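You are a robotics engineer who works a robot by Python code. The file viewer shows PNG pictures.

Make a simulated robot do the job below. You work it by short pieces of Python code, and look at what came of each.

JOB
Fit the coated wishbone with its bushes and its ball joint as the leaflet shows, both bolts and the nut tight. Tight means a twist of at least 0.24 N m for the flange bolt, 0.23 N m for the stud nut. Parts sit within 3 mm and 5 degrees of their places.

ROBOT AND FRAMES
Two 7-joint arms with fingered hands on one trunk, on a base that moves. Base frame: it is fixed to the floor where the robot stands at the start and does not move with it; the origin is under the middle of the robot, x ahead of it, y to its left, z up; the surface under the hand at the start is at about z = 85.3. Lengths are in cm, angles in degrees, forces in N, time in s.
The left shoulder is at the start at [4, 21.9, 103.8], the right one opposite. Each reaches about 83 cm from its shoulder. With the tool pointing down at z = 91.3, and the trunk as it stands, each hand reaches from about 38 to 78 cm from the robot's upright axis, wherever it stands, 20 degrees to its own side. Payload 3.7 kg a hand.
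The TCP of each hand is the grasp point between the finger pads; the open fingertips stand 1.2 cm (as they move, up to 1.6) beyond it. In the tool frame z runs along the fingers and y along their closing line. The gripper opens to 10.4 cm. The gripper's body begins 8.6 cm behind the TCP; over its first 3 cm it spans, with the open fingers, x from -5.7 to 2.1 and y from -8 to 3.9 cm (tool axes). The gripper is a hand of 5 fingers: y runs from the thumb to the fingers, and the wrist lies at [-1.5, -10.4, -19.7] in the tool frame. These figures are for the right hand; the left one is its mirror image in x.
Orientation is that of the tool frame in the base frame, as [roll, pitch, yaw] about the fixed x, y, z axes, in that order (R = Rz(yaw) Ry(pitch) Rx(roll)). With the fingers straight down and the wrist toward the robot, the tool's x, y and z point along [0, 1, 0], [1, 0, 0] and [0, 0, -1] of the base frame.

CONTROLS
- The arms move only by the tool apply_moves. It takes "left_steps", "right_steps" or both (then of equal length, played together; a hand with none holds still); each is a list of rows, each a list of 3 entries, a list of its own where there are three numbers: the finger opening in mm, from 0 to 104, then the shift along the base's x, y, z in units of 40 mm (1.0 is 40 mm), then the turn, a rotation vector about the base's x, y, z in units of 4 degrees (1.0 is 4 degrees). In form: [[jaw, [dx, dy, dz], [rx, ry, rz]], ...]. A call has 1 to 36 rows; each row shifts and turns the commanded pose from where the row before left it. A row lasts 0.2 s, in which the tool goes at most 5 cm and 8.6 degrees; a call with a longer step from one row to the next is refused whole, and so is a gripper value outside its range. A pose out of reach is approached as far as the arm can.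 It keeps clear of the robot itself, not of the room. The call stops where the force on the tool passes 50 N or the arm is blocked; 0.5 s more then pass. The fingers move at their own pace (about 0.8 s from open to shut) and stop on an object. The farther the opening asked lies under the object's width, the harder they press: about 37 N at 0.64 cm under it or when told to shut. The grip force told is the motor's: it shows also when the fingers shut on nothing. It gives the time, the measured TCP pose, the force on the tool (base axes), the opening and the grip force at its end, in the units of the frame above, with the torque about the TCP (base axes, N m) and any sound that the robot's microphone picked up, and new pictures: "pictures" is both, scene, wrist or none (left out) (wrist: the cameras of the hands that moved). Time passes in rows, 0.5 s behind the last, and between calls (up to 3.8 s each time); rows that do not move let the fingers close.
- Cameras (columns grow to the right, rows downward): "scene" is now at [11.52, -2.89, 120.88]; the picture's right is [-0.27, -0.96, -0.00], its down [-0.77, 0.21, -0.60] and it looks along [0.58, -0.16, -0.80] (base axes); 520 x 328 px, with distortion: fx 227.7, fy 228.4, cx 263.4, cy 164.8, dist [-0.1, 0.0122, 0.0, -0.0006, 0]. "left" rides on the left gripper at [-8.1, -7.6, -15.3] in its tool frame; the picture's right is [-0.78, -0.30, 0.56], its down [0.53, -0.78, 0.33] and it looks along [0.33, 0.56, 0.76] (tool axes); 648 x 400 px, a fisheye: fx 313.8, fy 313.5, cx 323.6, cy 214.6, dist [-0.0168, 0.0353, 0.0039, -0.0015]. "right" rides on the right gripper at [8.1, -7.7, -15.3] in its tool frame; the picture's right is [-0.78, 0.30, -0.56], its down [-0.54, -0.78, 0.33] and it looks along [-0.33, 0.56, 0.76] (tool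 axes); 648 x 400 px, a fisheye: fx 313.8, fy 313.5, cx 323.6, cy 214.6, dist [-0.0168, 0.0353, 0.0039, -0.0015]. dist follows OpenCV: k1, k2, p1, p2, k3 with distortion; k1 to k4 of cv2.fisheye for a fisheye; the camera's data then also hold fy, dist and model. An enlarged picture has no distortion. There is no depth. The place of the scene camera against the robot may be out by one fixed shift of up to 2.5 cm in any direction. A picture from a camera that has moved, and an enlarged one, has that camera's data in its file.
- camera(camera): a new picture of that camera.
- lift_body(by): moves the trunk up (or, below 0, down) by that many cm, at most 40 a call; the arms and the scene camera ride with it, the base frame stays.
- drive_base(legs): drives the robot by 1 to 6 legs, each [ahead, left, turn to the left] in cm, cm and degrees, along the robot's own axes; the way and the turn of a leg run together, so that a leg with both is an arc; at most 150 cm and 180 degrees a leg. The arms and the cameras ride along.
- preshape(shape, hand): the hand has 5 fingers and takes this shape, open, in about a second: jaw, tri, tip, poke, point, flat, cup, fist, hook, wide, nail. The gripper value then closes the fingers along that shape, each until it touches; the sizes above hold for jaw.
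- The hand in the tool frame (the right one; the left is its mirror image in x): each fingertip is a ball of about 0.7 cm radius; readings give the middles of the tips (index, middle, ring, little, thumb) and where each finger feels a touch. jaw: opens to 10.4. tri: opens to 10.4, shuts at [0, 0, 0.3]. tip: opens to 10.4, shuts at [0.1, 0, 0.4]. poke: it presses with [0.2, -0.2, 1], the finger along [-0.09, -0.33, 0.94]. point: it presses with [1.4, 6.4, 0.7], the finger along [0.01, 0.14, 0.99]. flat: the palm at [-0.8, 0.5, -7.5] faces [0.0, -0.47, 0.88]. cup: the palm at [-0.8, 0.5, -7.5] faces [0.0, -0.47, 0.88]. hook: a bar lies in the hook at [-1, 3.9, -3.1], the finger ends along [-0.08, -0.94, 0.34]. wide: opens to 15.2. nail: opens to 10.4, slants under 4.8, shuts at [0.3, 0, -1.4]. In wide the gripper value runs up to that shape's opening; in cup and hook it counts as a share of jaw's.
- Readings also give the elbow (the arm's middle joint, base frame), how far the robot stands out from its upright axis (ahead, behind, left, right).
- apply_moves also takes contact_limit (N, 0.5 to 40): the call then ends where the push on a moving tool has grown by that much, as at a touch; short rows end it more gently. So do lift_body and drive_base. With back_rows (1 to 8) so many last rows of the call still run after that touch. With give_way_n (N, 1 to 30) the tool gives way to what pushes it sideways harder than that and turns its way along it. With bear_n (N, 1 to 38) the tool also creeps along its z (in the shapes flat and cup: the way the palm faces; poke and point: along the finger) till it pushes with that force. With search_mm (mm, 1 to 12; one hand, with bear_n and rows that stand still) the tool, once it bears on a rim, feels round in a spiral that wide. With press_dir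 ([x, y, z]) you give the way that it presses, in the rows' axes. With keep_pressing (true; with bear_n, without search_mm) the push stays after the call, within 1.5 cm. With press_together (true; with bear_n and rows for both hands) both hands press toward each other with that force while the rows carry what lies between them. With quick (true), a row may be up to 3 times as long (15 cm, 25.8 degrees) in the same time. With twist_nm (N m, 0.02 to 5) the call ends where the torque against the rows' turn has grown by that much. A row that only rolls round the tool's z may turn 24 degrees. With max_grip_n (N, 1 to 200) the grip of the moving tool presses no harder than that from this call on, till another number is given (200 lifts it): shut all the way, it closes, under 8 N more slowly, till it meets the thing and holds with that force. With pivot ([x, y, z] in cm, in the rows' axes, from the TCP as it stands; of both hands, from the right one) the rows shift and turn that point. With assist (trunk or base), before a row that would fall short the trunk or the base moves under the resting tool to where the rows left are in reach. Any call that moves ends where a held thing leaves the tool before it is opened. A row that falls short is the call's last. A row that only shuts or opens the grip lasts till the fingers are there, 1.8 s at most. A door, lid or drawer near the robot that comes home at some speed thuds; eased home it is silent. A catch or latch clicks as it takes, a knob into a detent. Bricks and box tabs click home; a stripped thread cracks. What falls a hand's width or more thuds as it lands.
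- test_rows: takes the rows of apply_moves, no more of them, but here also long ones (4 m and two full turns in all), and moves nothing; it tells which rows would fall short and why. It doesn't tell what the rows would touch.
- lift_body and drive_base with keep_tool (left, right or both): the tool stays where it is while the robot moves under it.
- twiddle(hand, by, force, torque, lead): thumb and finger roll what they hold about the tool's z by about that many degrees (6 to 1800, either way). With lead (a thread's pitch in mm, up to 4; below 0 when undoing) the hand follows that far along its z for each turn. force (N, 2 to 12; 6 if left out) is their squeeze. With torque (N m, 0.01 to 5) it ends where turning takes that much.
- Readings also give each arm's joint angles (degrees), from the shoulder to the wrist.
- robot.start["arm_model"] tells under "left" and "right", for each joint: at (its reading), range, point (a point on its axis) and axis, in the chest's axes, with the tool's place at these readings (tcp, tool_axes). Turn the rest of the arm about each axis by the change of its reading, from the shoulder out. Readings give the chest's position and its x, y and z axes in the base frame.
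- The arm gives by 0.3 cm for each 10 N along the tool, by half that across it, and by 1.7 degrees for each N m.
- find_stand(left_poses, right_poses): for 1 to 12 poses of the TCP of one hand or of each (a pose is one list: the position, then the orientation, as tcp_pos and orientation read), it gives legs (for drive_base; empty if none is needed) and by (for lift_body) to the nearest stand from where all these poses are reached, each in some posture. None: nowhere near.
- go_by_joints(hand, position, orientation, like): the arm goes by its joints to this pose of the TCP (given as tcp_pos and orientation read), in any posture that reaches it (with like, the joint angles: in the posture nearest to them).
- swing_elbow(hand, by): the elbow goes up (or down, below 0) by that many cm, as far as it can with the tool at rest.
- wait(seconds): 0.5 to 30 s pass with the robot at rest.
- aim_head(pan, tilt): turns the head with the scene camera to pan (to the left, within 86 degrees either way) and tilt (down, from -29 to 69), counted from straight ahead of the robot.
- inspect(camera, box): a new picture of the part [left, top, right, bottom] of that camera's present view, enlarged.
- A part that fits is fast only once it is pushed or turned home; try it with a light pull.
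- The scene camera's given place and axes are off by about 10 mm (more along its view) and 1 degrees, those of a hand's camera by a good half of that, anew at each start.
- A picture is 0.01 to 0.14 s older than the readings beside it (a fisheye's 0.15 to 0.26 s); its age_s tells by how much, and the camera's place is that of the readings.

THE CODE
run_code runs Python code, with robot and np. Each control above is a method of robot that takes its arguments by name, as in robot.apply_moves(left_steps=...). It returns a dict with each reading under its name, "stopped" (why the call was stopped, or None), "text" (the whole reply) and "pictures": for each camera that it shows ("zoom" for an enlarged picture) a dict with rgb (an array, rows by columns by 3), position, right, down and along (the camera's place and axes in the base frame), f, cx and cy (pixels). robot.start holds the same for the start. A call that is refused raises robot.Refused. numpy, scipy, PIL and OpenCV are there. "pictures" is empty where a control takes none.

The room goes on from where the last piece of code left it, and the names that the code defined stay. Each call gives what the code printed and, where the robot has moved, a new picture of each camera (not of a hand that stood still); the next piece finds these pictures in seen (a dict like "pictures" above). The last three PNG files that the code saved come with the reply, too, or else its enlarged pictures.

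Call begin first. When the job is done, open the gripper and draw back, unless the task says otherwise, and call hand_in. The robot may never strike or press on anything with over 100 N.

Request:
begin()

```text
The code runs in /workdir/runs/start0.
time_s: 0.0
left_tcp_pos: [35.48, -6.68, 120.26]
left_orientation: [-180.0, 0.0, 90.0]
left_ft_force: [0.4, 0.1, 0.4]
left_ft_torque: [0.02, 0.04, 0.03]
left_opening: 10.34
left_grip_force: 0.1
left_shape: jaw
left_fingertips: [[-0.67, 5.77, 0.29], [1.1, 5.91, 0.41], [2.8, 6.06, -0.07], [4.27, 5.68, -1.86], [0.07, -5.83, 0.16]]
left_joint angles: [138.5, 3.4, -74.1, 78.8, -81.5, 108.2, -101.5]
left_elbow: [24.57, 21.84, 127.96]
right_tcp_pos: [33.43, -39.24, 119.41]
right_orientation: [179.9, 0.0, 89.9]
right_ft_force: [-0.6, -0.3, 0.1]
right_ft_torque: [0.01, 0.0, -0.02]
right_opening: 10.34
right_grip_force: 0.1
right_shape: jaw
right_fingertips: [[0.57, 5.76, 0.22], [-1.15, 5.98, 0.38], [-2.85, 5.85, 0.07], [-4.32, 5.7, -1.91], [0.05, -5.89, 0.21]]
right_joint angles: [7.7, 116.9, 41.2, 94.7, 114.0, -96.4, 21.7]
right_elbow: [3.34, -49.63, 119.63]
trunk travel left (down, up): [-27.5, 19.6]
robot x, y, heading: [0.43, 0.1, -0.2]
stands out: [43.0, 41.0, 28.4, 57.2]
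chest position: [0.12, -0.21, 103.73]
chest axes: [[1.0, 0.0, -0.0001], [0.0, 1.0, 0.0021], [0.0001, -0.0021, 1.0]]
head pan, tilt: [-15.5, 52.8]
at 0 s; pictures: scene, right, left
```

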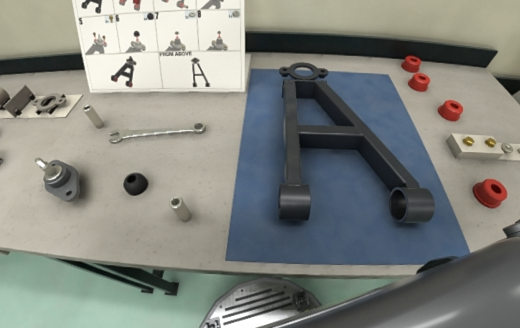

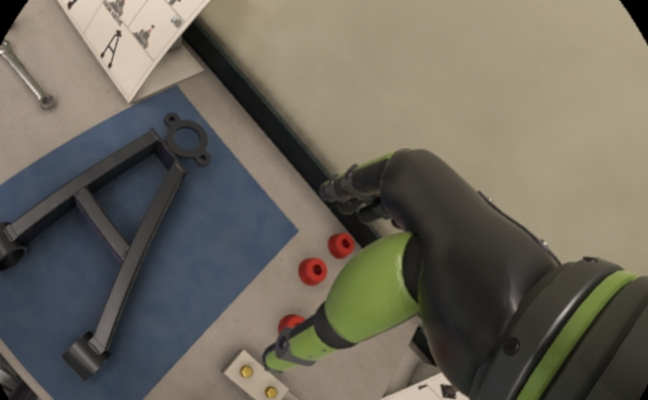

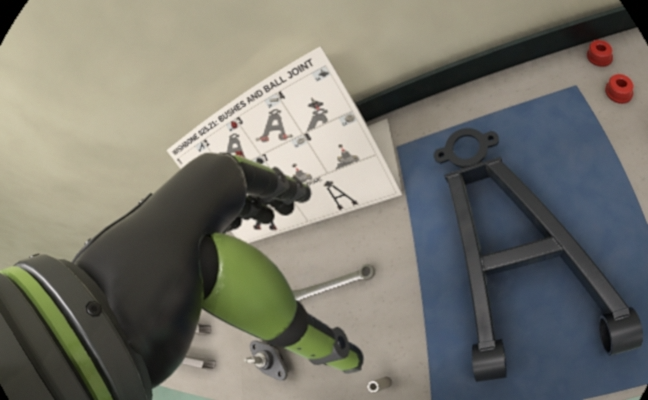

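```python
import numpy as np, cv2
from PIL import Image
print(robot.start.keys())
print(robot.start['arm_model'])
r=robot.aim_head(pan=12,tilt=30)
print(r['text'])
p=r['pictures']['scene']
print({k:v for k,v in p.items() if k!='rgb'})
Image.fromarray(p['rgb']).resize((1040,656),Image.LANCZOS).save('a.png')
```

```text
dict_keys(['stopped', 'text', 'time_s', 'left_tcp_pos', 'left_orientation', 'left_ft_force', 'left_ft_torque', 'left_opening', 'left_grip_force', 'left_shape', 'left_fingertips', 'left_joint angles', 'left_elbow', 'right_tcp_pos', 'right_orientation', 'right_ft_force', 'right_ft_torque', 'right_opening', 'right_grip_force', 'right_shape', 'right_fingertips', 'right_joint angles', 'right_elbow', 'trunk travel left (down, up)', 'robot x, y, heading', 'stands out', 'chest position', 'chest axes', 'head pan, tilt', 'pictures', 'arm_model'])
{'left': {'at': [138.49, 3.45, -74.09, 78.83, -81.46, 108.21, -101.54], 'range': [[-66.0, 170.0], [-23.0, 147.0], [-147.0, 147.0], [2.0, 144.0], [-164.0, 164.0], [-115.0, 115.0], [-172.0, 172.0]], 'point': [[3.99, 15.28, 0.03], [3.99, 22.13, 0.01], [10.28, 22.72, 7.13], [24.63, 22.17, 24.18], [25.66, 13.95, 29.0], [24.95, -4.55, 36.32], [28.26, -4.56, 31.92]], 'axis': [[0.0, -1.0, 0.0021], [-0.749, 0.0014, 0.6626], [-0.6614, -0.0617, -0.7475], [0.7312, -0.275, -0.6243], [0.0357, 0.9293, -0.3675], [0.7823, 0.2028, 0.589], [-0.602, 0.0027, 0.7985]], 'slides': [False, False, False, False, False, False, False], 'tcp': [35.4, -6.12, 16.6], 'tool_axes': [[-0.0007, 1.0, -0.0039], [1.0, 0.0007, 0.0002], [0.0002, -0.0039, -1.0]]}, 'right': {'at': [7.7, 116.87, 41.22, 94.66, 113.98, -96.44, 21.74], 'range': [[-66.0, 170.0], [-23.0, 147.0], [-147.0, 147.0], [2.0, 144.0], [-164.0, 164.0], [-115.0, 115.0], [-172.0, 172.0]], 'point': [[3.99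, -14.84, 0.09], [3.99, -21.7, 0.1], [3.41, -30.18, 4.39], [3.4, -49.36, 15.74], [9.66, -47.62, 22.78], [22.98, -40.24, 35.6], [26.29, -40.25, 31.21]], 'axis': [[0.0, -1.0, 0.0021], [-0.991, -0.0003, -0.1341], [-0.0606, -0.8911, 0.4498], [-0.743, 0.3412, 0.5758], [0.6693, 0.3707, 0.644], [0.2963, -0.9279, 0.2262], [0.602, -0.0024, -0.7985]], 'slides': [False, False, False, False, False, False, False], 'tcp': [33.43, -38.8, 15.87], 'tool_axes': [[-0.0005, 1.0, -0.0034], [1.0, 0.0005, 0.0003], [0.0003, -0.0034, -1.0]]}}
time_s: 1.3
left_tcp_pos: [35.43, -6.7, 120.24]
left_orientation: [-180.0, -0.1, 90.0]
left_ft_force: [0.4, -0.4, 0.2]
left_ft_torque: [0.03, 0.03, 0.01]
left_opening: 10.34
left_grip_force: 0.0
left_shape: jaw
left_fingertips: [[-0.67, 5.77, 0.29], [1.1, 5.91, 0.41], [2.8, 6.06, -0.07], [4.27, 5.68, -1.86], [0.07, -5.83, 0.16]]
left_joint angles: [138.6, 3.4, -74.1, 78.8, -81.4, 108.3, -101.6]
left_elbow: [24.57, 21.84, 127.96]
right_tcp_pos: [33.47, -39.27, 119.41]
right_orientation: [179.9, -0.1, 89.9]
right_ft_force: [0.5, -0.9, 0.2]
right_ft_torque: [-0.01, -0.02, 0.07]
right_opening: 10.34
right_grip_force: 0.1
right_shape: jaw
right_fingertips: [[0.57, 5.76, 0.22], [-1.15, 5.98, 0.38], [-2.85, 5.85, 0.07], [-4.32, 5.7, -1.91], [0.05, -5.89, 0.21]]
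right_joint angles: [7.6, 116.9, 41.2, 94.6, 114.0, -96.4, 21.7]
right_elbow: [3.34, -49.63, 119.63]
trunk travel left (down, up): [-27.5, 19.6]
robot x, y, heading: [0.43, 0.1, -0.2]
stands out: [43.0, 41.0, 28.3, 57.1]
chest position: [0.12, -0.21, 103.73]
chest axes: [[1.0, 0.0, -0.0001], [0.0, 1.0, 0.0021], [0.0001, -0.0021, 1.0]]
head pan, tilt: [11.9, 29.9]
{'position': array([ 14.27,   2.32, 125.41]), 'right': array([ 0.2062, -0.9785, -0.0021]), 'down': array([-0.4884, -0.1011, -0.8667]), 'along': array([ 0.8479,  0.1797, -0.4987]), 'f': 227.7, 'cx': 263.4, 'cy': 164.8, 'fy': 228.4, 'dist': array([-0.1   ,  0.0122,  0.    , -0.0006,  0.    ]), 'model': 'radial', 'age_s': 0.041}
at 1 s; pictures: scene, a.png
```

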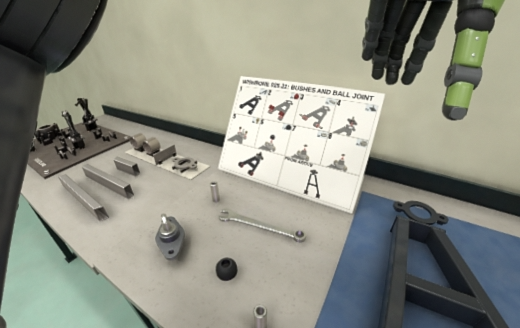

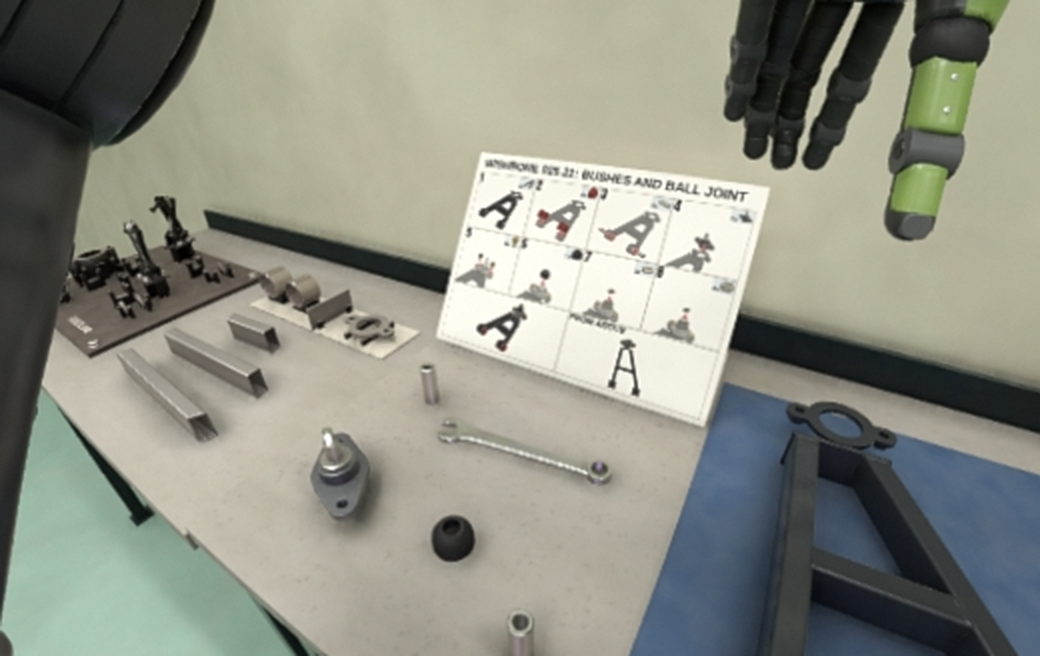

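```python
r=robot.inspect(camera='scene',box=[215,70,390,220])
z=r['pictures']['zoom']; print(r['text']); print({k:v for k,v in z.items() if k!='rgb'}, z['rgb'].shape)
Image.fromarray(z['rgb']).save('a.png')
r=robot.inspect(camera='scene',box=[225,80,310,150])
Image.fromarray(r['pictures']['zoom']['rgb']).save('b.png')
r=robot.inspect(camera='scene',box=[295,90,385,180])
Image.fromarray(r['pictures']['zoom']['rgb']).save('c.png')
```

```text
2.09 times; it has an f, cx and cy of its own
{'position': array([ 14.27,   2.32, 125.41]), 'right': array([ 0.2062, -0.9785, -0.0021]), 'down': array([-0.4884, -0.1011, -0.8667]), 'along': array([ 0.8479,  0.1797, -0.4987]), 'f': 475.5, 'cx': 172.1, 'cy': 207.8, 'age_s': 0.041} (327, 520, 3)
at 1 s; pictures: a.png, b.png, c.png
```

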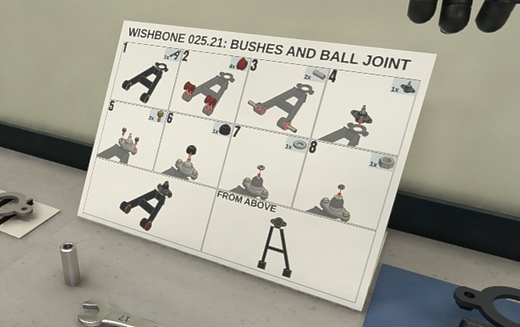

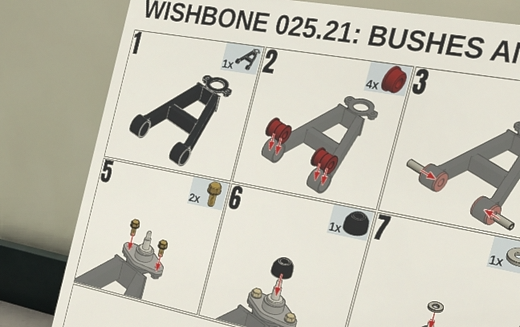

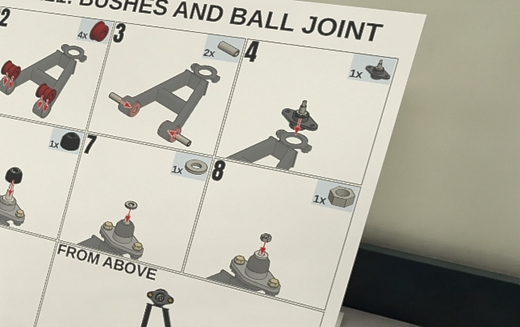

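```python
def zoom(cam,box,name=None,scale=2):
    r=robot.inspect(camera=cam,box=box)
    z=r['pictures']['zoom']
    if name:
        im=Image.fromarray(z['rgb']); im=im.resize((im.width*scale,im.height*scale),Image.LANCZOS); im.save(name)
    return z
zoom('scene',[262,85,335,131],'a.png')
zoom('scene',[220,145,345,205],'b.png')
zoom('scene',[222,110,300,160],'c.png')
```

```text
at 1 s; pictures: a.png, b.png, c.png
```

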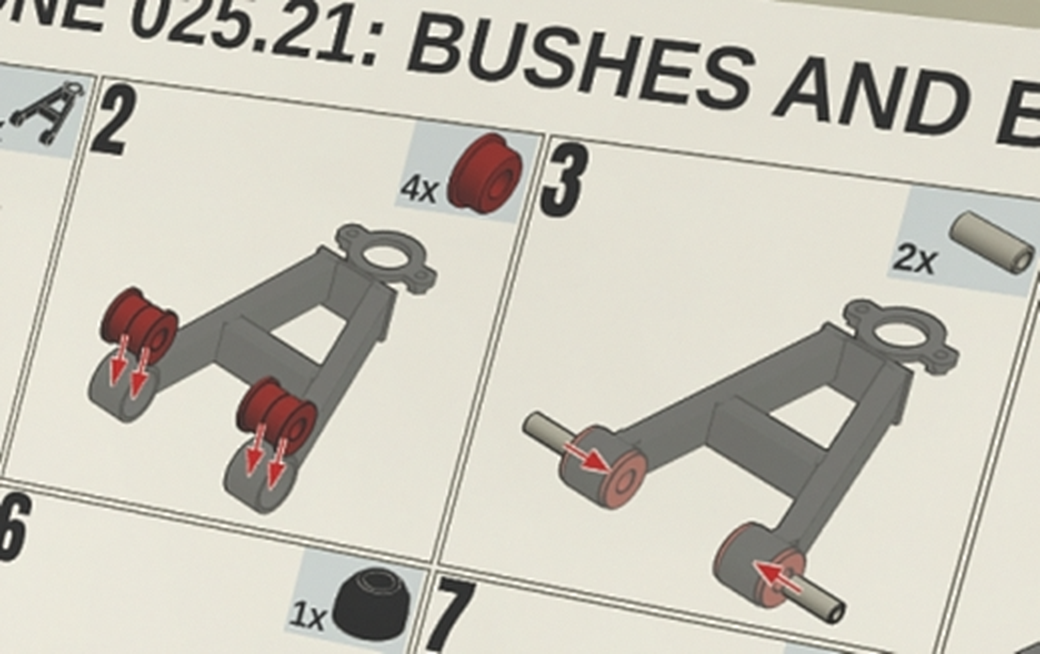

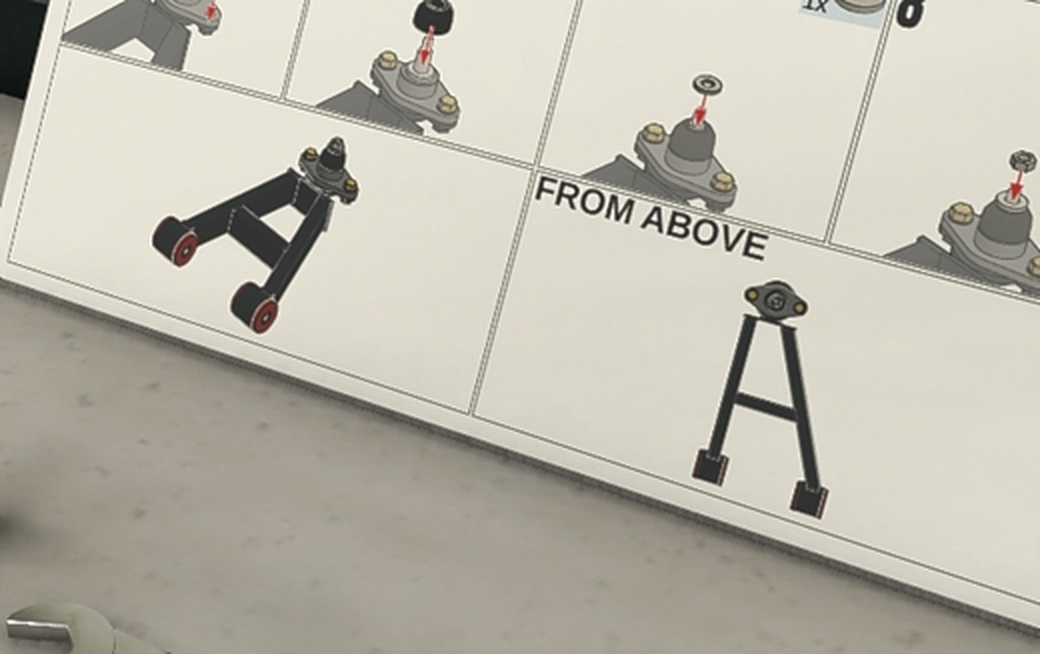

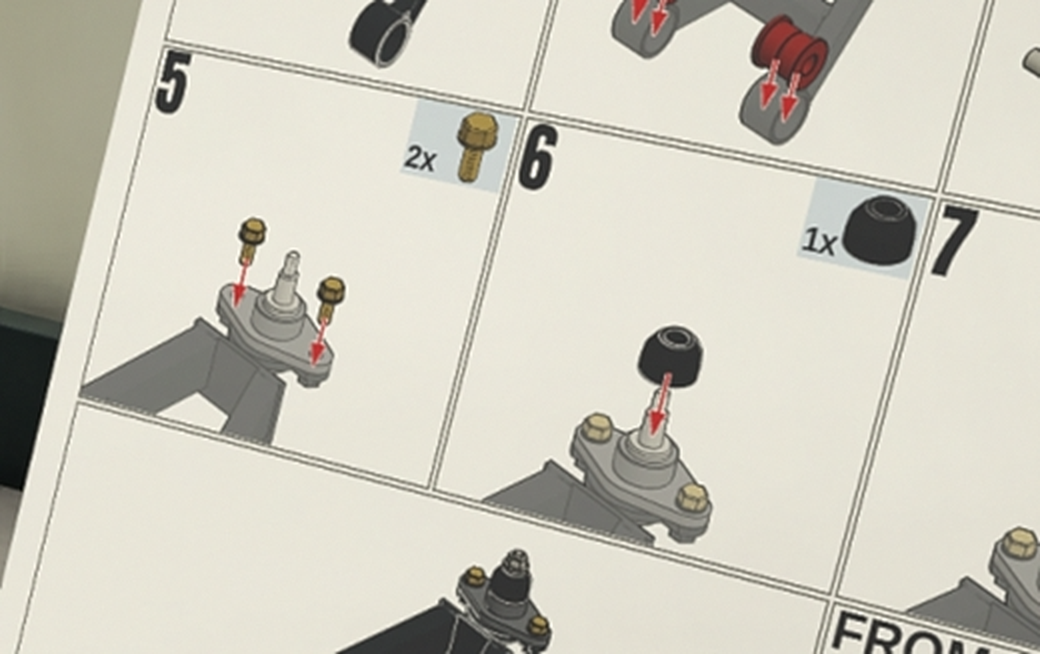

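```python
r=robot.aim_head(pan=-45,tilt=45)
p=r['pictures']['scene']
print({k:v for k,v in p.items() if k!='rgb'})
Image.fromarray(p['rgb']).resize((1040,656),Image.LANCZOS).save('a.png')
```

```text
{'position': array([  9.77,  -8.01, 122.29]), 'right': array([-0.7069, -0.7073, -0.0014]), 'down': array([-0.5001,  0.5012, -0.7062]), 'along': array([ 0.5002, -0.4985, -0.708 ]), 'f': 227.7, 'cx': 263.4, 'cy': 164.8, 'fy': 228.4, 'dist': array([-0.1   ,  0.0122,  0.    , -0.0006,  0.    ]), 'model': 'radial', 'age_s': 0.036}
at 3 s; pictures: scene, a.png
```

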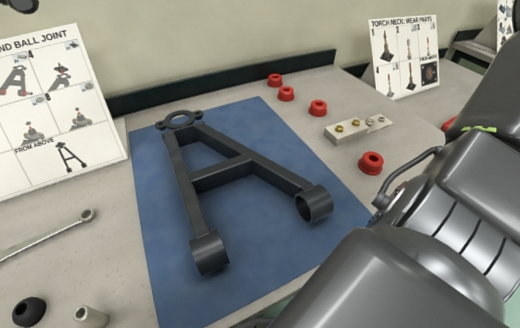

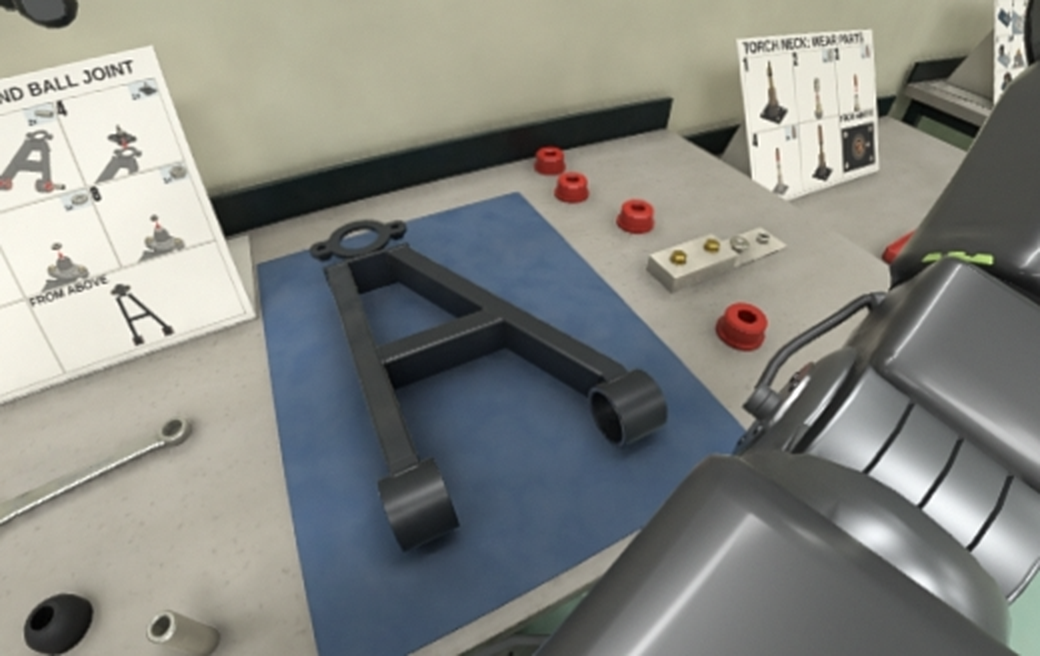

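```python
import pickle
Z={}
Z['s1_block']=zoom('scene',[315,95,405,152],'a.png')
Z['s1_bush']=zoom('scene',[280,140,400,230],'b.png')
Z['s1_ring']=zoom('scene',[140,95,230,152],'c.png')
```

```text
at 3 s; pictures: a.png, b.png, c.png
```

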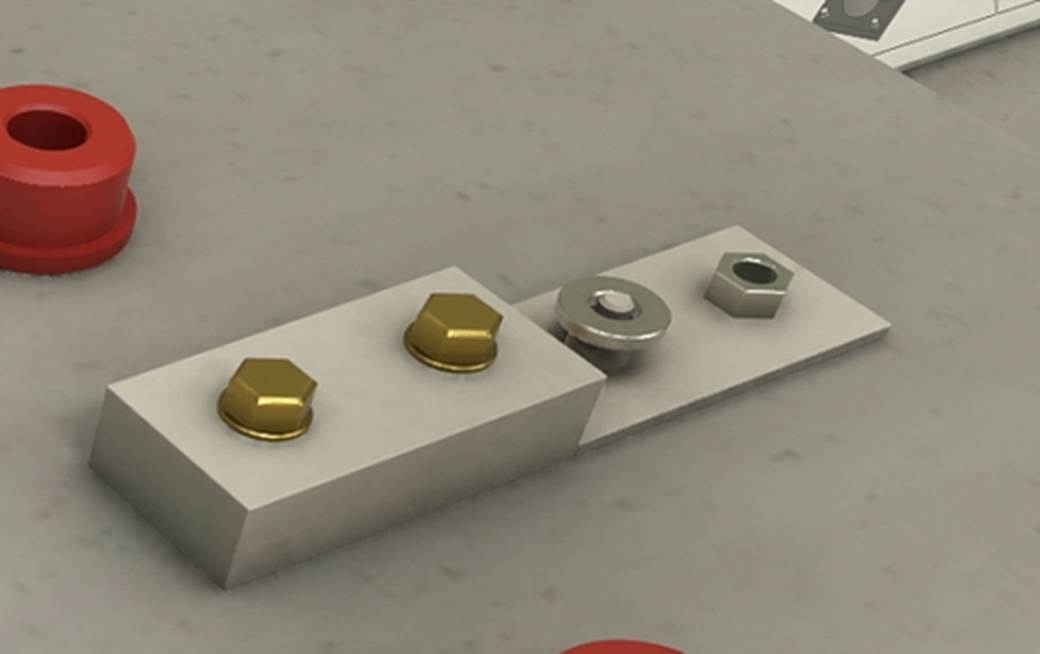

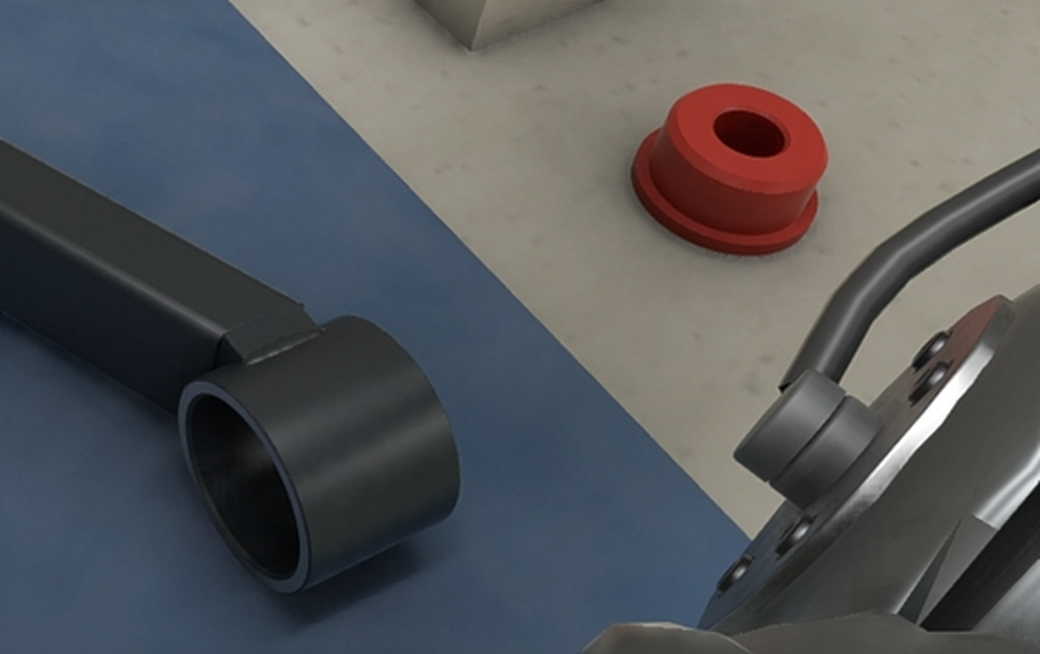

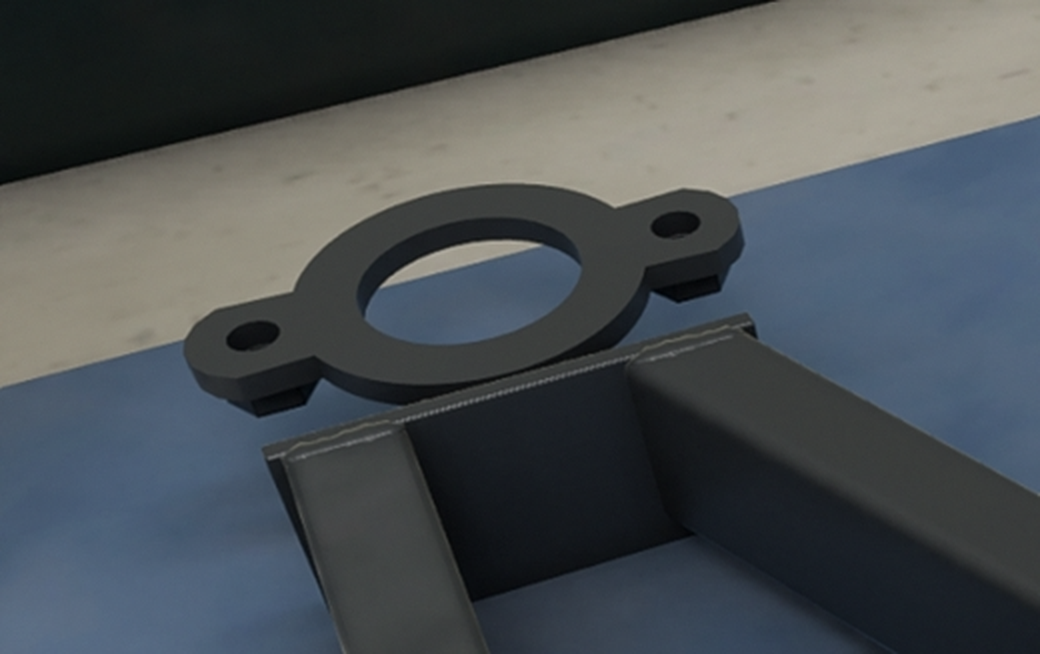

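```python
from scipy.spatial.transform import Rotation as Rot
from scipy.optimize import least_squares
np.set_printoptions(precision=2,suppress=True,linewidth=160)
def camR(p): return np.array([p['right'],p['down'],p['along']]).T
def ray(p,u,v):
    f=p['f']; fy=p.get('fy',f)
    K=np.array([[f,0,p['cx']],[0,fy,p['cy']],[0,0,1.]])
    pt=np.array([[[u,v]]],float)
    m=p.get('model')
    if m is None: x,y=(u-p['cx'])/f,(v-p['cy'])/fy
    elif m=='radial': x,y=cv2.undistortPointsIter(pt,K,np.array(p['dist']),None,None,(3,100,1e-9))[0,0]
    else: x,y=cv2.fisheye.undistortPoints(pt,K,np.array(p['dist'],float))[0,0]
    d=camR(p)@np.array([x,y,1.]); return np.array(p['position'],float),d/np.linalg.norm(d)
def onz(p,u,v,z):
    o,d=ray(p,u,v); return o+d*(z-o[2])/d[2]
def proj(p,X):
    X=np.atleast_2d(np.array(X,float)); c=(X-p['position'])@camR(p)
    f=p['f']; fy=p.get('fy',f); m=p.get('model')
    if m is None: xy=c[:,:2]/c[:,2:]
    elif m=='radial':
        x,y=(c[:,:2]/c[:,2:]).T; k1,k2,p1,p2,k3=p['dist']; r2=x*x+y*y; s=1+k1*r2+k2*r2**2+k3*r2**3
        xy=np.c_[x*s+2*p1*x*y+p2*(r2+2*x*x), y*s+p1*(r2+2*y*y)+2*p2*x*y]
    else:
        rr=np.hypot(c[:,0],c[:,1]); th=np.arctan2(rr,c[:,2]); k=p['dist']
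        td=th*(1+k[0]*th**2+k[1]*th**4+k[2]*th**6+k[3]*th**8); xy=c[:,:2]*(td/np.maximum(rr,1e-9))[:,None]
    return np.c_[xy[:,0]*f+p['cx'],xy[:,1]*fy+p['cy']]
def tri(rays):
    A=np.zeros((3,3)); b=np.zeros(3)
    for o,d in rays:
        M=np.eye(3)-np.outer(d,d); A+=M; b+=M@o
    X=np.linalg.solve(A,b)
    return X,[float(np.linalg.norm(np.cross(X-o,d))) for o,d in rays]
S0=robot.start['pictures']
print({k:v for k,v in S0['right'].items() if k!='rgb'})
s=S0['scene']
for n,(u,v,z) in dict(tubeL=(295,203,87.4),tubeR=(412,205,87.4),ring=(303,72,89),b1=(489,193,86.3),b2=(451,110,86.3),b3=(419,82,86.3),b4=(411,64,86.3),bolt1=(469,142,88),bolt2=(491,144,88),sl1=(181,211,86.5),sl2=(96,120,86.5),boot=(135,184,86.5),bj=(60,182,87.5),matFL=(226,261,85.3),matFR=(470,256,85.3),matBL=(251,69,85.3),matBR=(388,74,85.3),edge=(100,260,85.3),leaf1=(90,92,85.3),leaf2=(245,92,85.3)).items():
    print(n,onz(s,u,v,z))
s=S0['left']
for n,(u,v,z) in dict(tubeL=(489,360,87.4),tubeR=(621,331,87.4),ring=(466,147,89),b3=(619,88,86.3),b4=(600,54,86.3),matBR=(577,87,85.3)).items():
    print('L',n,onz(s,u,v,z))
s=S0['right']
for n,(u,v,z) in dict(tubeR=(86,356,87.4),ring=(186,138,89),b3=(312,271,86.3),b4=(341,245,86.3),bolt1=(246,371,88),matBR=(298,231,85.3)).items():
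    print('R',n,onz(s,u,v,z))
```

```text
{'position': array([ 25.67, -31.32, 134.62]), 'right': array([ 0.3 , -0.78,  0.56]), 'down': array([-0.78, -0.53, -0.33]), 'along': array([ 0.56, -0.33, -0.76]), 'f': 313.8, 'cx': 323.6, 'cy': 214.6, 'fy': 313.5, 'dist': array([-0.02,  0.04,  0.  , -0.  ]), 'model': 'fisheye', 'age_s': 0.244}
tubeL [ 27.04 -12.53  87.4 ]
tubeR [ 20.98 -31.65  87.4 ]
ring [ 61.31 -27.41  89.  ]
b1 [ 18.54 -49.95  86.3 ]
b2 [ 40.81 -61.06  86.3 ]
b3 [ 53.46 -60.92  86.3 ]
b4 [ 62.72 -65.62  86.3 ]
bolt1 [ 29.54 -54.02  88.  ]
bolt2 [ 27.61 -59.25  88.  ]
sl1 [31.07  6.02 86.5 ]
sl2 [60.43 25.24 86.5 ]
boot [38.77 14.13 86.5 ]
bj [42.38 28.56 87.5 ]
matFL [21.55  0.26 85.3 ]
matFR [ 10.46 -37.62  85.3 ]
matBL [ 72.67 -16.01  85.3 ]
matBR [ 60.39 -55.34  85.3 ]
edge [26.38 19.79 85.3 ]
leaf1 [75.98 30.69 85.3 ]
leaf2 [ 61.89 -11.8   85.3 ]
L tubeL [25.33 -9.62 87.4 ]
L tubeR [ 19.29 -28.08  87.4 ]
L ring [ 56.48 -23.4   89.  ]
L b3 [ 49.92 -55.15  86.3 ]
L b4 [ 57.97 -59.04  86.3 ]
L matBR [ 55.65 -49.64  85.3 ]
R tubeR [ 18.85 -27.07  87.4 ]
R ring [ 55.89 -22.37  89.  ]
R b3 [ 48.81 -54.28  86.3 ]
R b4 [ 57.15 -58.4   86.3 ]
R bolt1 [ 27.37 -48.91  88.  ]
R matBR [ 55.06 -49.07  85.3 ]
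at 3 s; pictures: none, as the robot has not moved
```

```python
ims=[]
for pan,tilt in [(85,45),(-85,45),(80,10),(-80,10)]:
    r=robot.aim_head(pan=pan,tilt=tilt); ims.append(r['pictures']['scene']['rgb'])
Image.fromarray(np.vstack([np.hstack(ims[:2]),np.hstack(ims[2:])])).save('a.png')
r=robot.aim_head(pan=-15,tilt=50)
```

```text
at 16 s; pictures: scene, a.png
```

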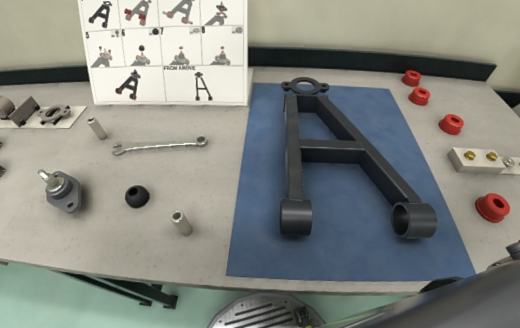

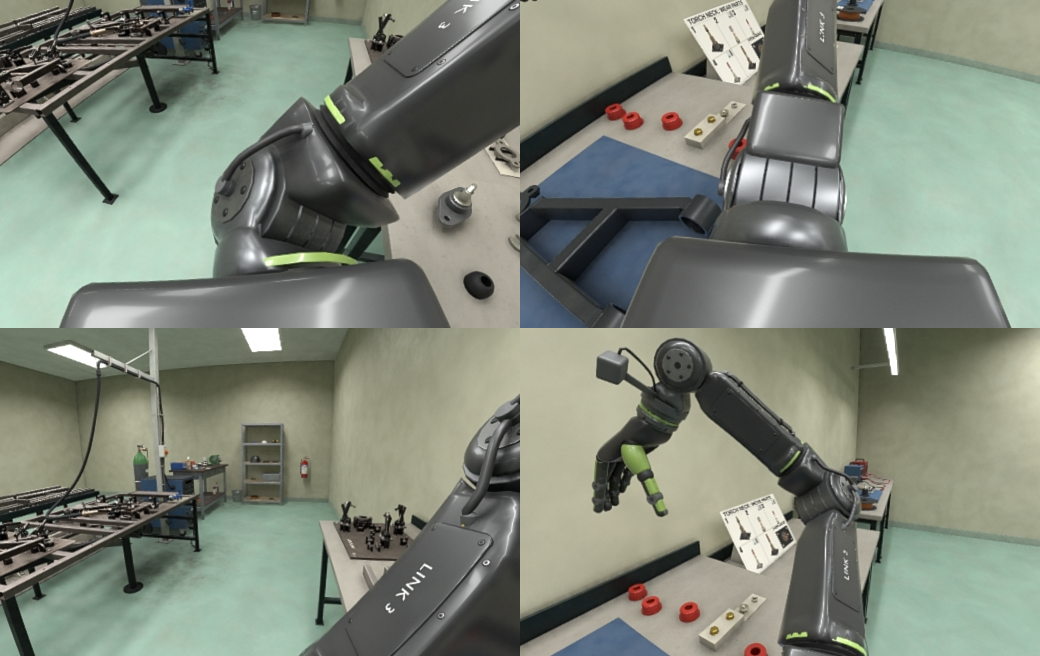

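```python
r=robot.aim_head(pan=85,tilt=45); p=r['pictures']['scene']
for (u,v) in [(110,201),(158,108),(214,72)]: print(onz(p,u,v,0))
for (u,v) in [(20,112),(130,50),(205,15)]: print([onz(p,u,v,z) for z in (75,85)])
r=robot.aim_head(pan=-15,tilt=50)
```

```text
[-94.29 107.02   0.  ]
[-89.85 226.52   0.  ]
[-37.18 312.42  -0.  ]
[array([-101.  ,  101.52,   75.  ]), array([-79.03,  82.32,  85.  ])]
[array([-73.59, 175.11,  75.  ]), array([-57.42, 140.36,  85.  ])]
[array([-33.46, 276.05,  75.  ]), array([-25.77, 219.97,  85.  ])]
at 20 s; pictures: scene
```

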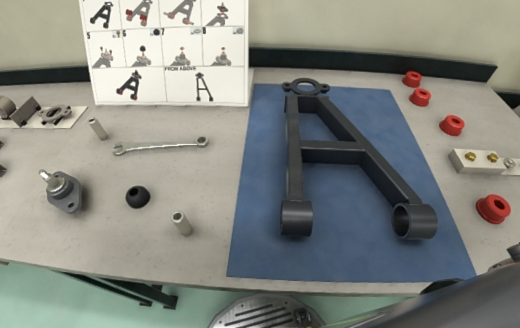

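```python
r=robot.drive_base(legs=[[-20.5,-5,-17]])
print(r['text'])
p=r['pictures']['scene']; print({k:v for k,v in p.items() if k!='rgb'})
```

```text
time_s: 22.4
left_tcp_pos: [11.45, -18.54, 120.3]
left_orientation: [180.0, -0.2, 73.2]
left_ft_force: [0.1, -0.1, 0.1]
left_ft_torque: [-0.03, -0.01, -0.03]
left_opening: 10.37
left_grip_force: 0.1
left_shape: jaw
left_fingertips: [[-0.67, 5.77, 0.29], [1.1, 5.91, 0.41], [2.8, 6.06, -0.07], [4.27, 5.68, -1.86], [0.07, -5.83, 0.16]]
left_joint angles: [138.5, 3.4, -74.1, 78.8, -81.5, 108.3, -101.6]
left_elbow: [9.18, 11.76, 128.03]
right_tcp_pos: [0.12, -49.39, 119.33]
right_orientation: [179.9, -0.1, 73.4]
right_ft_force: [0.0, -0.4, 0.5]
right_ft_torque: [0.0, -0.04, -0.01]
right_opening: 10.36
right_grip_force: 0.0
right_shape: jaw
right_fingertips: [[0.57, 5.76, 0.22], [-1.15, 5.98, 0.38], [-2.85, 5.85, 0.07], [-4.32, 5.7, -1.91], [0.05, -5.89, 0.21]]
right_joint angles: [7.7, 116.8, 41.2, 94.7, 114.0, -96.4, 21.7]
right_elbow: [-31.43, -50.59, 119.1]
trunk travel left (down, up): [-27.5, 19.6]
robot x, y, heading: [-20.41, -2.16, -16.6]
stands out: [42.9, 41.0, 28.3, 57.2]
chest position: [-20.8, -2.29, 103.61]
chest axes: [[0.958, -0.2868, 0.0009], [0.2868, 0.958, 0.0023], [-0.0015, -0.002, 1.0]]
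head pan, tilt: [-14.9, 49.9]
{'position': array([-10.02,  -8.26, 121.39]), 'right': array([-0.52, -0.85, -0.  ]), 'down': array([-0.65,  0.4 , -0.64]), 'along': array([ 0.55, -0.34, -0.77]), 'f': 227.7, 'cx': 263.4, 'cy': 164.8, 'fy': 228.4, 'dist': array([-0.1 ,  0.01,  0.  , -0.  ,  0.  ]), 'model': 'radial', 'age_s': 0.036}
at 22 s; pictures: scene, right, left
```

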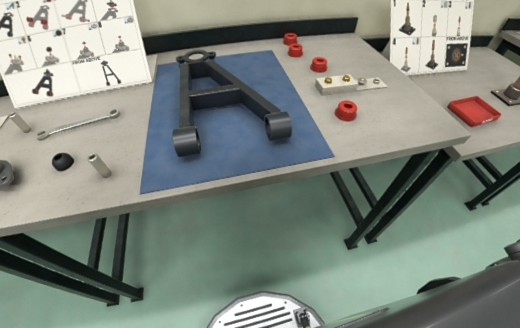

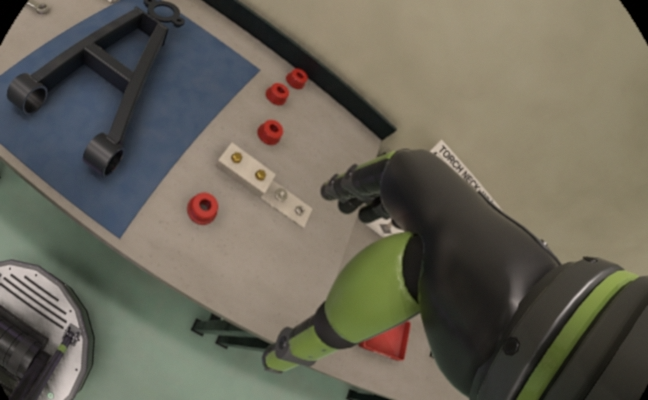

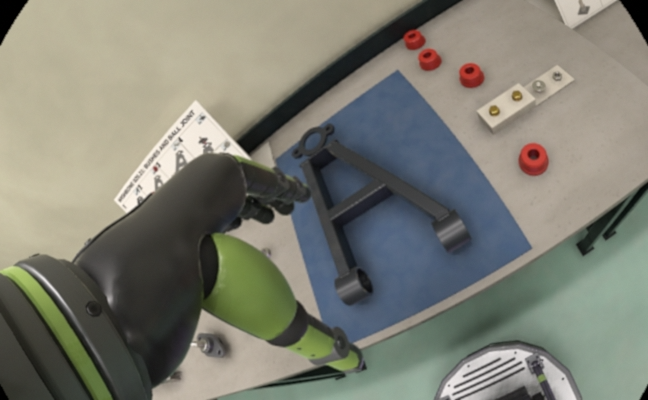

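```python
st={}
def upd(r):
    for k,v in r.items():
        if k not in('pictures','text'): st[k]=v
    return r
upd(r)
def eul2R(o): return Rot.from_euler('xyz',o,degrees=True).as_matrix()
def R2eul(R): return [float(x) for x in Rot.from_matrix(R).as_euler('xyz',degrees=True)]
def rv(axis,deg):
    a=np.array(axis,float); return Rot.from_rotvec(a/np.linalg.norm(a)*np.radians(deg)).as_matrix()
def pose(h): return np.array(st[h+'_tcp_pos'],float),eul2R(st[h+'_orientation'])
TH=-17.0
RT=rv([0,0,1],TH); U,V,W=RT.T
def T(u,v,z): return RT@np.array([u,v,z],float)
def toT(p): return RT.T@np.array(p,float)
RD=RT@eul2R([180,0,90])   # fingers down, wrist to the robot
JAW={'left':104,'right':104}
def mkrows(p0,R0,p1,R1,jaw,v=3.0,w=7.0,n=None):
    d=np.array(p1,float)-p0; q=np.degrees(Rot.from_matrix(R1@R0.T).as_rotvec())
    if n is None: n=max(1,int(np.ceil(max(np.linalg.norm(d)/v,np.linalg.norm(q)/w)-1e-6)))
    return [[float(jaw),[float(x) for x in d/n/4],[float(x) for x in q/n/4]] for i in range(n)]
def still(jaw,n=1): return [[float(jaw),[0,0,0],[0,0,0]] for i in range(n)]
def brief(h,r=None):
    p,R=pose(h)
    print(h,'t',st['time_s'],'T',toT(p),'F',toT(st[h+'_ft_force']),'M',toT(st[h+'_ft_torque']),'open',st[h+'_opening'],'grip',st[h+'_grip_force'],'z',toT(R[:,2]),'y',toT(R[:,1]),'stop',st['stopped'])
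    if r is not None: extra(r)
KNOWN=('time_s','left_tcp','right_tcp','left_orient','right_orient','left_ft_force:','right_ft_force:','left_ft_torque:','right_ft_torque:','left_open','right_open','left_grip','right_grip','left_shape','right_shape','left_fingertips','right_fingertips','left_joint','right_joint','left_elbow','right_elbow','trunk travel','robot x','stands out','chest','head pan')
def extra(r):
    for l in r['text'].split('\n'):
        if l.strip() and not l.startswith(KNOWN): print('   >',l)
def run(h,rows,quiet=False,**kw):
    r=None
    for i in range(0,len(rows),36):
        r=upd(robot.apply_moves(**{h+'_steps':rows[i:i+36]},**kw))
        if r['stopped']: break
    JAW[h]=rows[-1][0]
    if not quiet: brief(h,r)
    return r
def move(h,p=None,R=None,jaw=None,v=3.0,w=7.0,n=None,hold=0,**kw):
    p0,R0=pose(h)
    if p is None: p=p0
    if R is None: R=R0
    if jaw is None: jaw=JAW[h]
    return run(h,mkrows(p0,R0,p,R,jaw,v,w,n)+still(jaw,hold),**kw)
def test(h,poses):
    p0,R0=pose(h); rows=[]
    for p,R in poses:
        rows+=mkrows(p0,R0,p,R,JAW[h],n=1); p0,R0=np.array(p),R
    r=robot.test_rows(**{h+'_steps':rows}); print(r['text']); return r
def joints(h,p,R,like=None):
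    kw={} if like is None else {'like':[float(x) for x in like]}
    r=upd(robot.go_by_joints(hand=h,position=[float(x) for x in p],orientation=R2eul(R),**kw)); brief(h,r); print(st[h+'_joint angles'],toT(st[h+'_elbow'])); return r
print(toT([-20.41,-2.16,0]),toT(pose('left')[0]),toT(pose('right')[0]))
test('left',[(T(25,14,115),RD)])
test('right',[(T(25,-26,112),RD)])
```

```text
[-18.89  -8.03   0.  ] [ 16.37 -14.38 120.3 ] [ 14.55 -47.2  119.33]
every row is in reach
left fingertips at the last pose, as now bent (base frame): [[33.4, 3.9, 114.7], [34.0, 5.5, 114.6], [34.6, 7.1, 115.0], [34.8, 8.6, 116.9], [22.4, 7.9, 114.8]]
every row is in reach
right fingertips at the last pose, as now bent (base frame): [[22.2, -33.1, 111.8], [21.8, -34.8, 111.7], [21.3, -36.4, 112.1], [20.6, -37.8, 114.0], [10.8, -30.3, 112.0]]
at 22 s; pictures: scene
```

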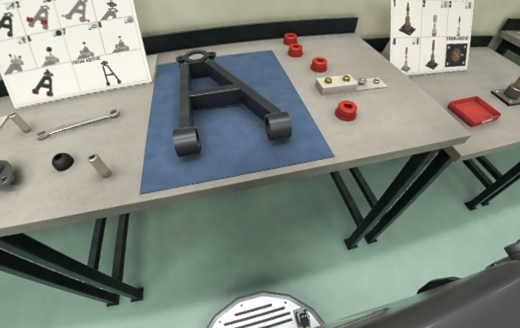

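```python
move('left',T(25,16,115),RD); print(st['left_joint angles'],toT(st['left_elbow']))
move('right',T(25,-24,112),RD); print(st['right_joint angles'],toT(st['right_elbow']))
r=upd(robot.aim_head(pan=-22,tilt=20))
print(st['chest position'])
```

```text
left t 25.2 T [ 25.34  15.97 115.01] F [0.18 0.79 0.2 ] M [ 0.03 -0.04  0.01] open 10.37 grip 0.1 z [-0.  0. -1.] y [ 1.    0.01 -0.  ] stop None
   > left joints allow a turn about the tool's z of: [30.0, -100.0]
[134.1, 51.1, -87.6, 98.0, -84.4, 97.2, -132.6] [  0.02  37.49 119.  ]
right t 27.6 T [ 24.91 -23.84 111.69] F [ 0.05 -0.51 -0.2 ] M [ 0.02 -0.   -0.03] open 10.36 grip 0.0 z [-0. -0. -1.] y [ 1.    0.01 -0.  ] stop None
   > right joints allow a turn about the tool's z of: [30.0, -120.0]
[-22.1, 142.1, 57.1, 104.3, 111.1, -72.8, 56.2] [ -3.94 -47.85 127.49]
[-20.41, -2.09, 103.78]
at 29 s; pictures: scene, right, left
```

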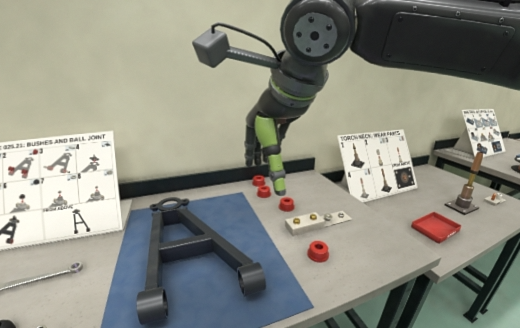

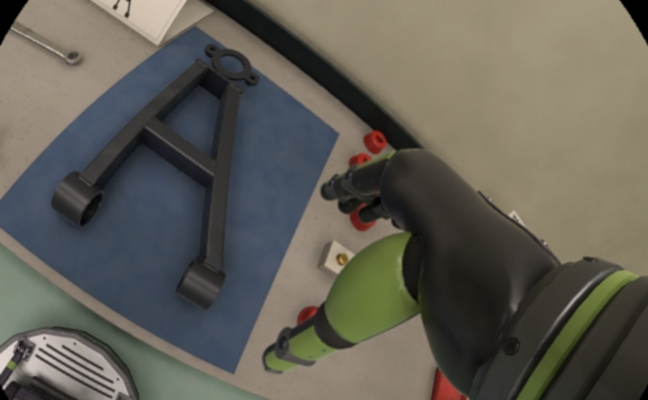

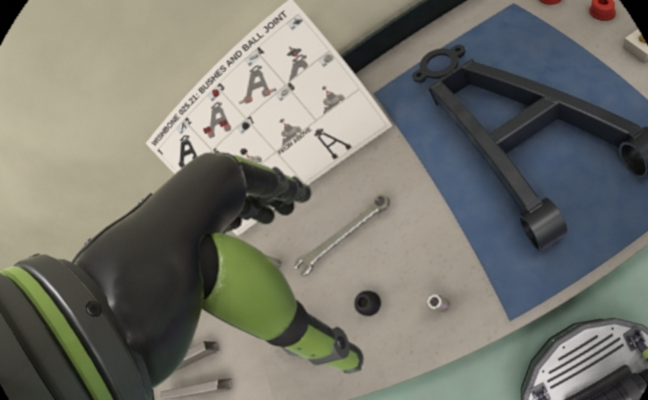

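```python
r=upd(robot.lift_body(by=8)); 
move('right',T(22,-16,112),rv(W,80)@RD); print(st['right_joint angles'],toT(st['right_elbow']))
r=upd(robot.aim_head(pan=-12,tilt=25))
ims=[]
for shp in ['jaw','tri','tip','nail']:
    r=upd(robot.preshape(shape=shp,hand='right')); print(shp,st['right_fingertips'])
    for j in (60,36,15):
        run('right',still(j,2),quiet=True); print('  ',j,st['right_opening'],st['right_fingertips'])
        if j==36:
            c=proj(robot.camera(camera='scene')['pictures']['scene'],pose('right')[0]+[0,0,4])[0]
            ims.append(zoom('scene',[int(c[0]-75),int(c[1]-55),int(c[0]+75),int(c[1]+55)])['rgb'])
Image.fromarray(np.vstack([np.hstack(ims[:2]),np.hstack(ims[2:])])).save('a.png')
```

```text
right t 33.5 T [ 22.01 -15.96 111.84] F [ 0.07  0.44 -0.1 ] M [ 0.06  0.02 -0.01] open 10.36 grip 0.1 z [ 0.    0.01 -1.  ] y [0.17 0.99 0.01] stop None
   > right joints allow a turn about the tool's z of: [80.0, -40.0]
[-52.7, 136.5, 78.6, 101.8, 133.5, -64.3, -24.2] [  5.03 -50.11 126.31]
jaw [[0.57, 5.76, 0.22], [-1.15, 5.98, 0.38], [-2.85, 5.85, 0.07], [-4.32, 5.7, -1.91], [0.05, -5.89, 0.21]]
   60 5.86 [[0.6, 3.68, 0.41], [-1.1, 3.7, 0.24], [-2.66, 3.84, -0.03], [-4.35, 3.95, -1.07], [-0.07, -3.73, 0.37]]
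   36 3.64 [[0.61, 2.5, 0.33], [-1.09, 2.67, 0.46], [-2.72, 2.43, 0.02], [-4.24, 2.78, -1.19], [-0.02, -2.62, 0.35]]
   15 1.35 [[0.59, 1.38, 0.26], [-1.07, 1.43, 0.38], [-2.71, 1.56, 0.1], [-4.32, 1.69, -1.2], [-0.02, -1.07, 0.19]]
tri [[0.88, 5.76, 0.24], [-1.0, 5.83, 0.41], [-2.44, -0.78, -4.99], [-3.63, -1.08, -5.73], [0.01, -5.92, 0.3]]
   60 5.87 [[0.8, 3.73, 0.43], [-0.85, 3.74, 0.45], [-2.49, -0.7, -5.42], [-3.56, -0.79, -6.23], [0.04, -3.84, 0.3]]
   36 3.5 [[0.89, 2.49, 0.39], [-0.89, 2.49, 0.36], [-2.49, -0.7, -5.42], [-3.56, -0.79, -6.23], [-0.07, -2.53, 0.22]]
   15 1.23 [[0.83, 1.41, 0.41], [-0.92, 1.42, 0.34], [-2.49, -0.7, -5.42], [-3.56, -0.79, -6.23], [0.06, -1.51, 0.3]]
tip [[0.09, 5.9, 0.19], [-0.91, -0.3, -4.49], [-2.49, -0.7, -5.42], [-3.56, -0.79, -6.23], [-0.01, -5.81, 0.19]]
   60 5.97 [[0.06, 3.77, 0.35], [-0.83, -0.43, -4.81], [-2.49, -0.7, -5.42], [-3.56, -0.79, -6.23], [0.02, -3.72, 0.29]]
   36 3.26 [[0.02, 2.47, 0.38], [-0.91, -0.4, -4.74], [-2.49, -0.7, -5.42], [-3.71, -0.88, -6.17], [0.04, -2.6, 0.34]]
   15 1.26 [[0.14, 1.43, 0.38], [-0.91, -0.4, -4.74], [-2.49, -0.7, -5.42], [-3.58, -0.75, -6.17], [0.06, -1.43, 0.27]]
nail [[-0.02, 5.81, 0.23], [-0.91, -0.4, -4.74], [-2.49, -0.7, -5.42], [-3.57, -0.8, -6.13], [0.15, -5.87, 0.21]]
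   60 5.94 [[-0.02, 3.59, -0.49], [-0.88, -0.41, -4.73], [-2.4, -0.73, -5.49], [-3.6, -0.84, -6.16], [-0.14, -3.83, -0.6]]
   36 3.66 [[0.2, 2.53, -1.45], [-0.88, -0.45, -4.67], [-2.49, -0.74, -5.5], [-3.6, -0.84, -6.16], [0.23, -2.55, -1.63]]
   15 1.41 [[0.21, 1.52, -1.4], [-0.88, -0.45, -4.67], [-2.51, -0.74, -5.61], [-3.6, -0.84, -6.16], [0.34, -1.37, -1.5]]
at 56 s; pictures: scene, right, left, a.png
```

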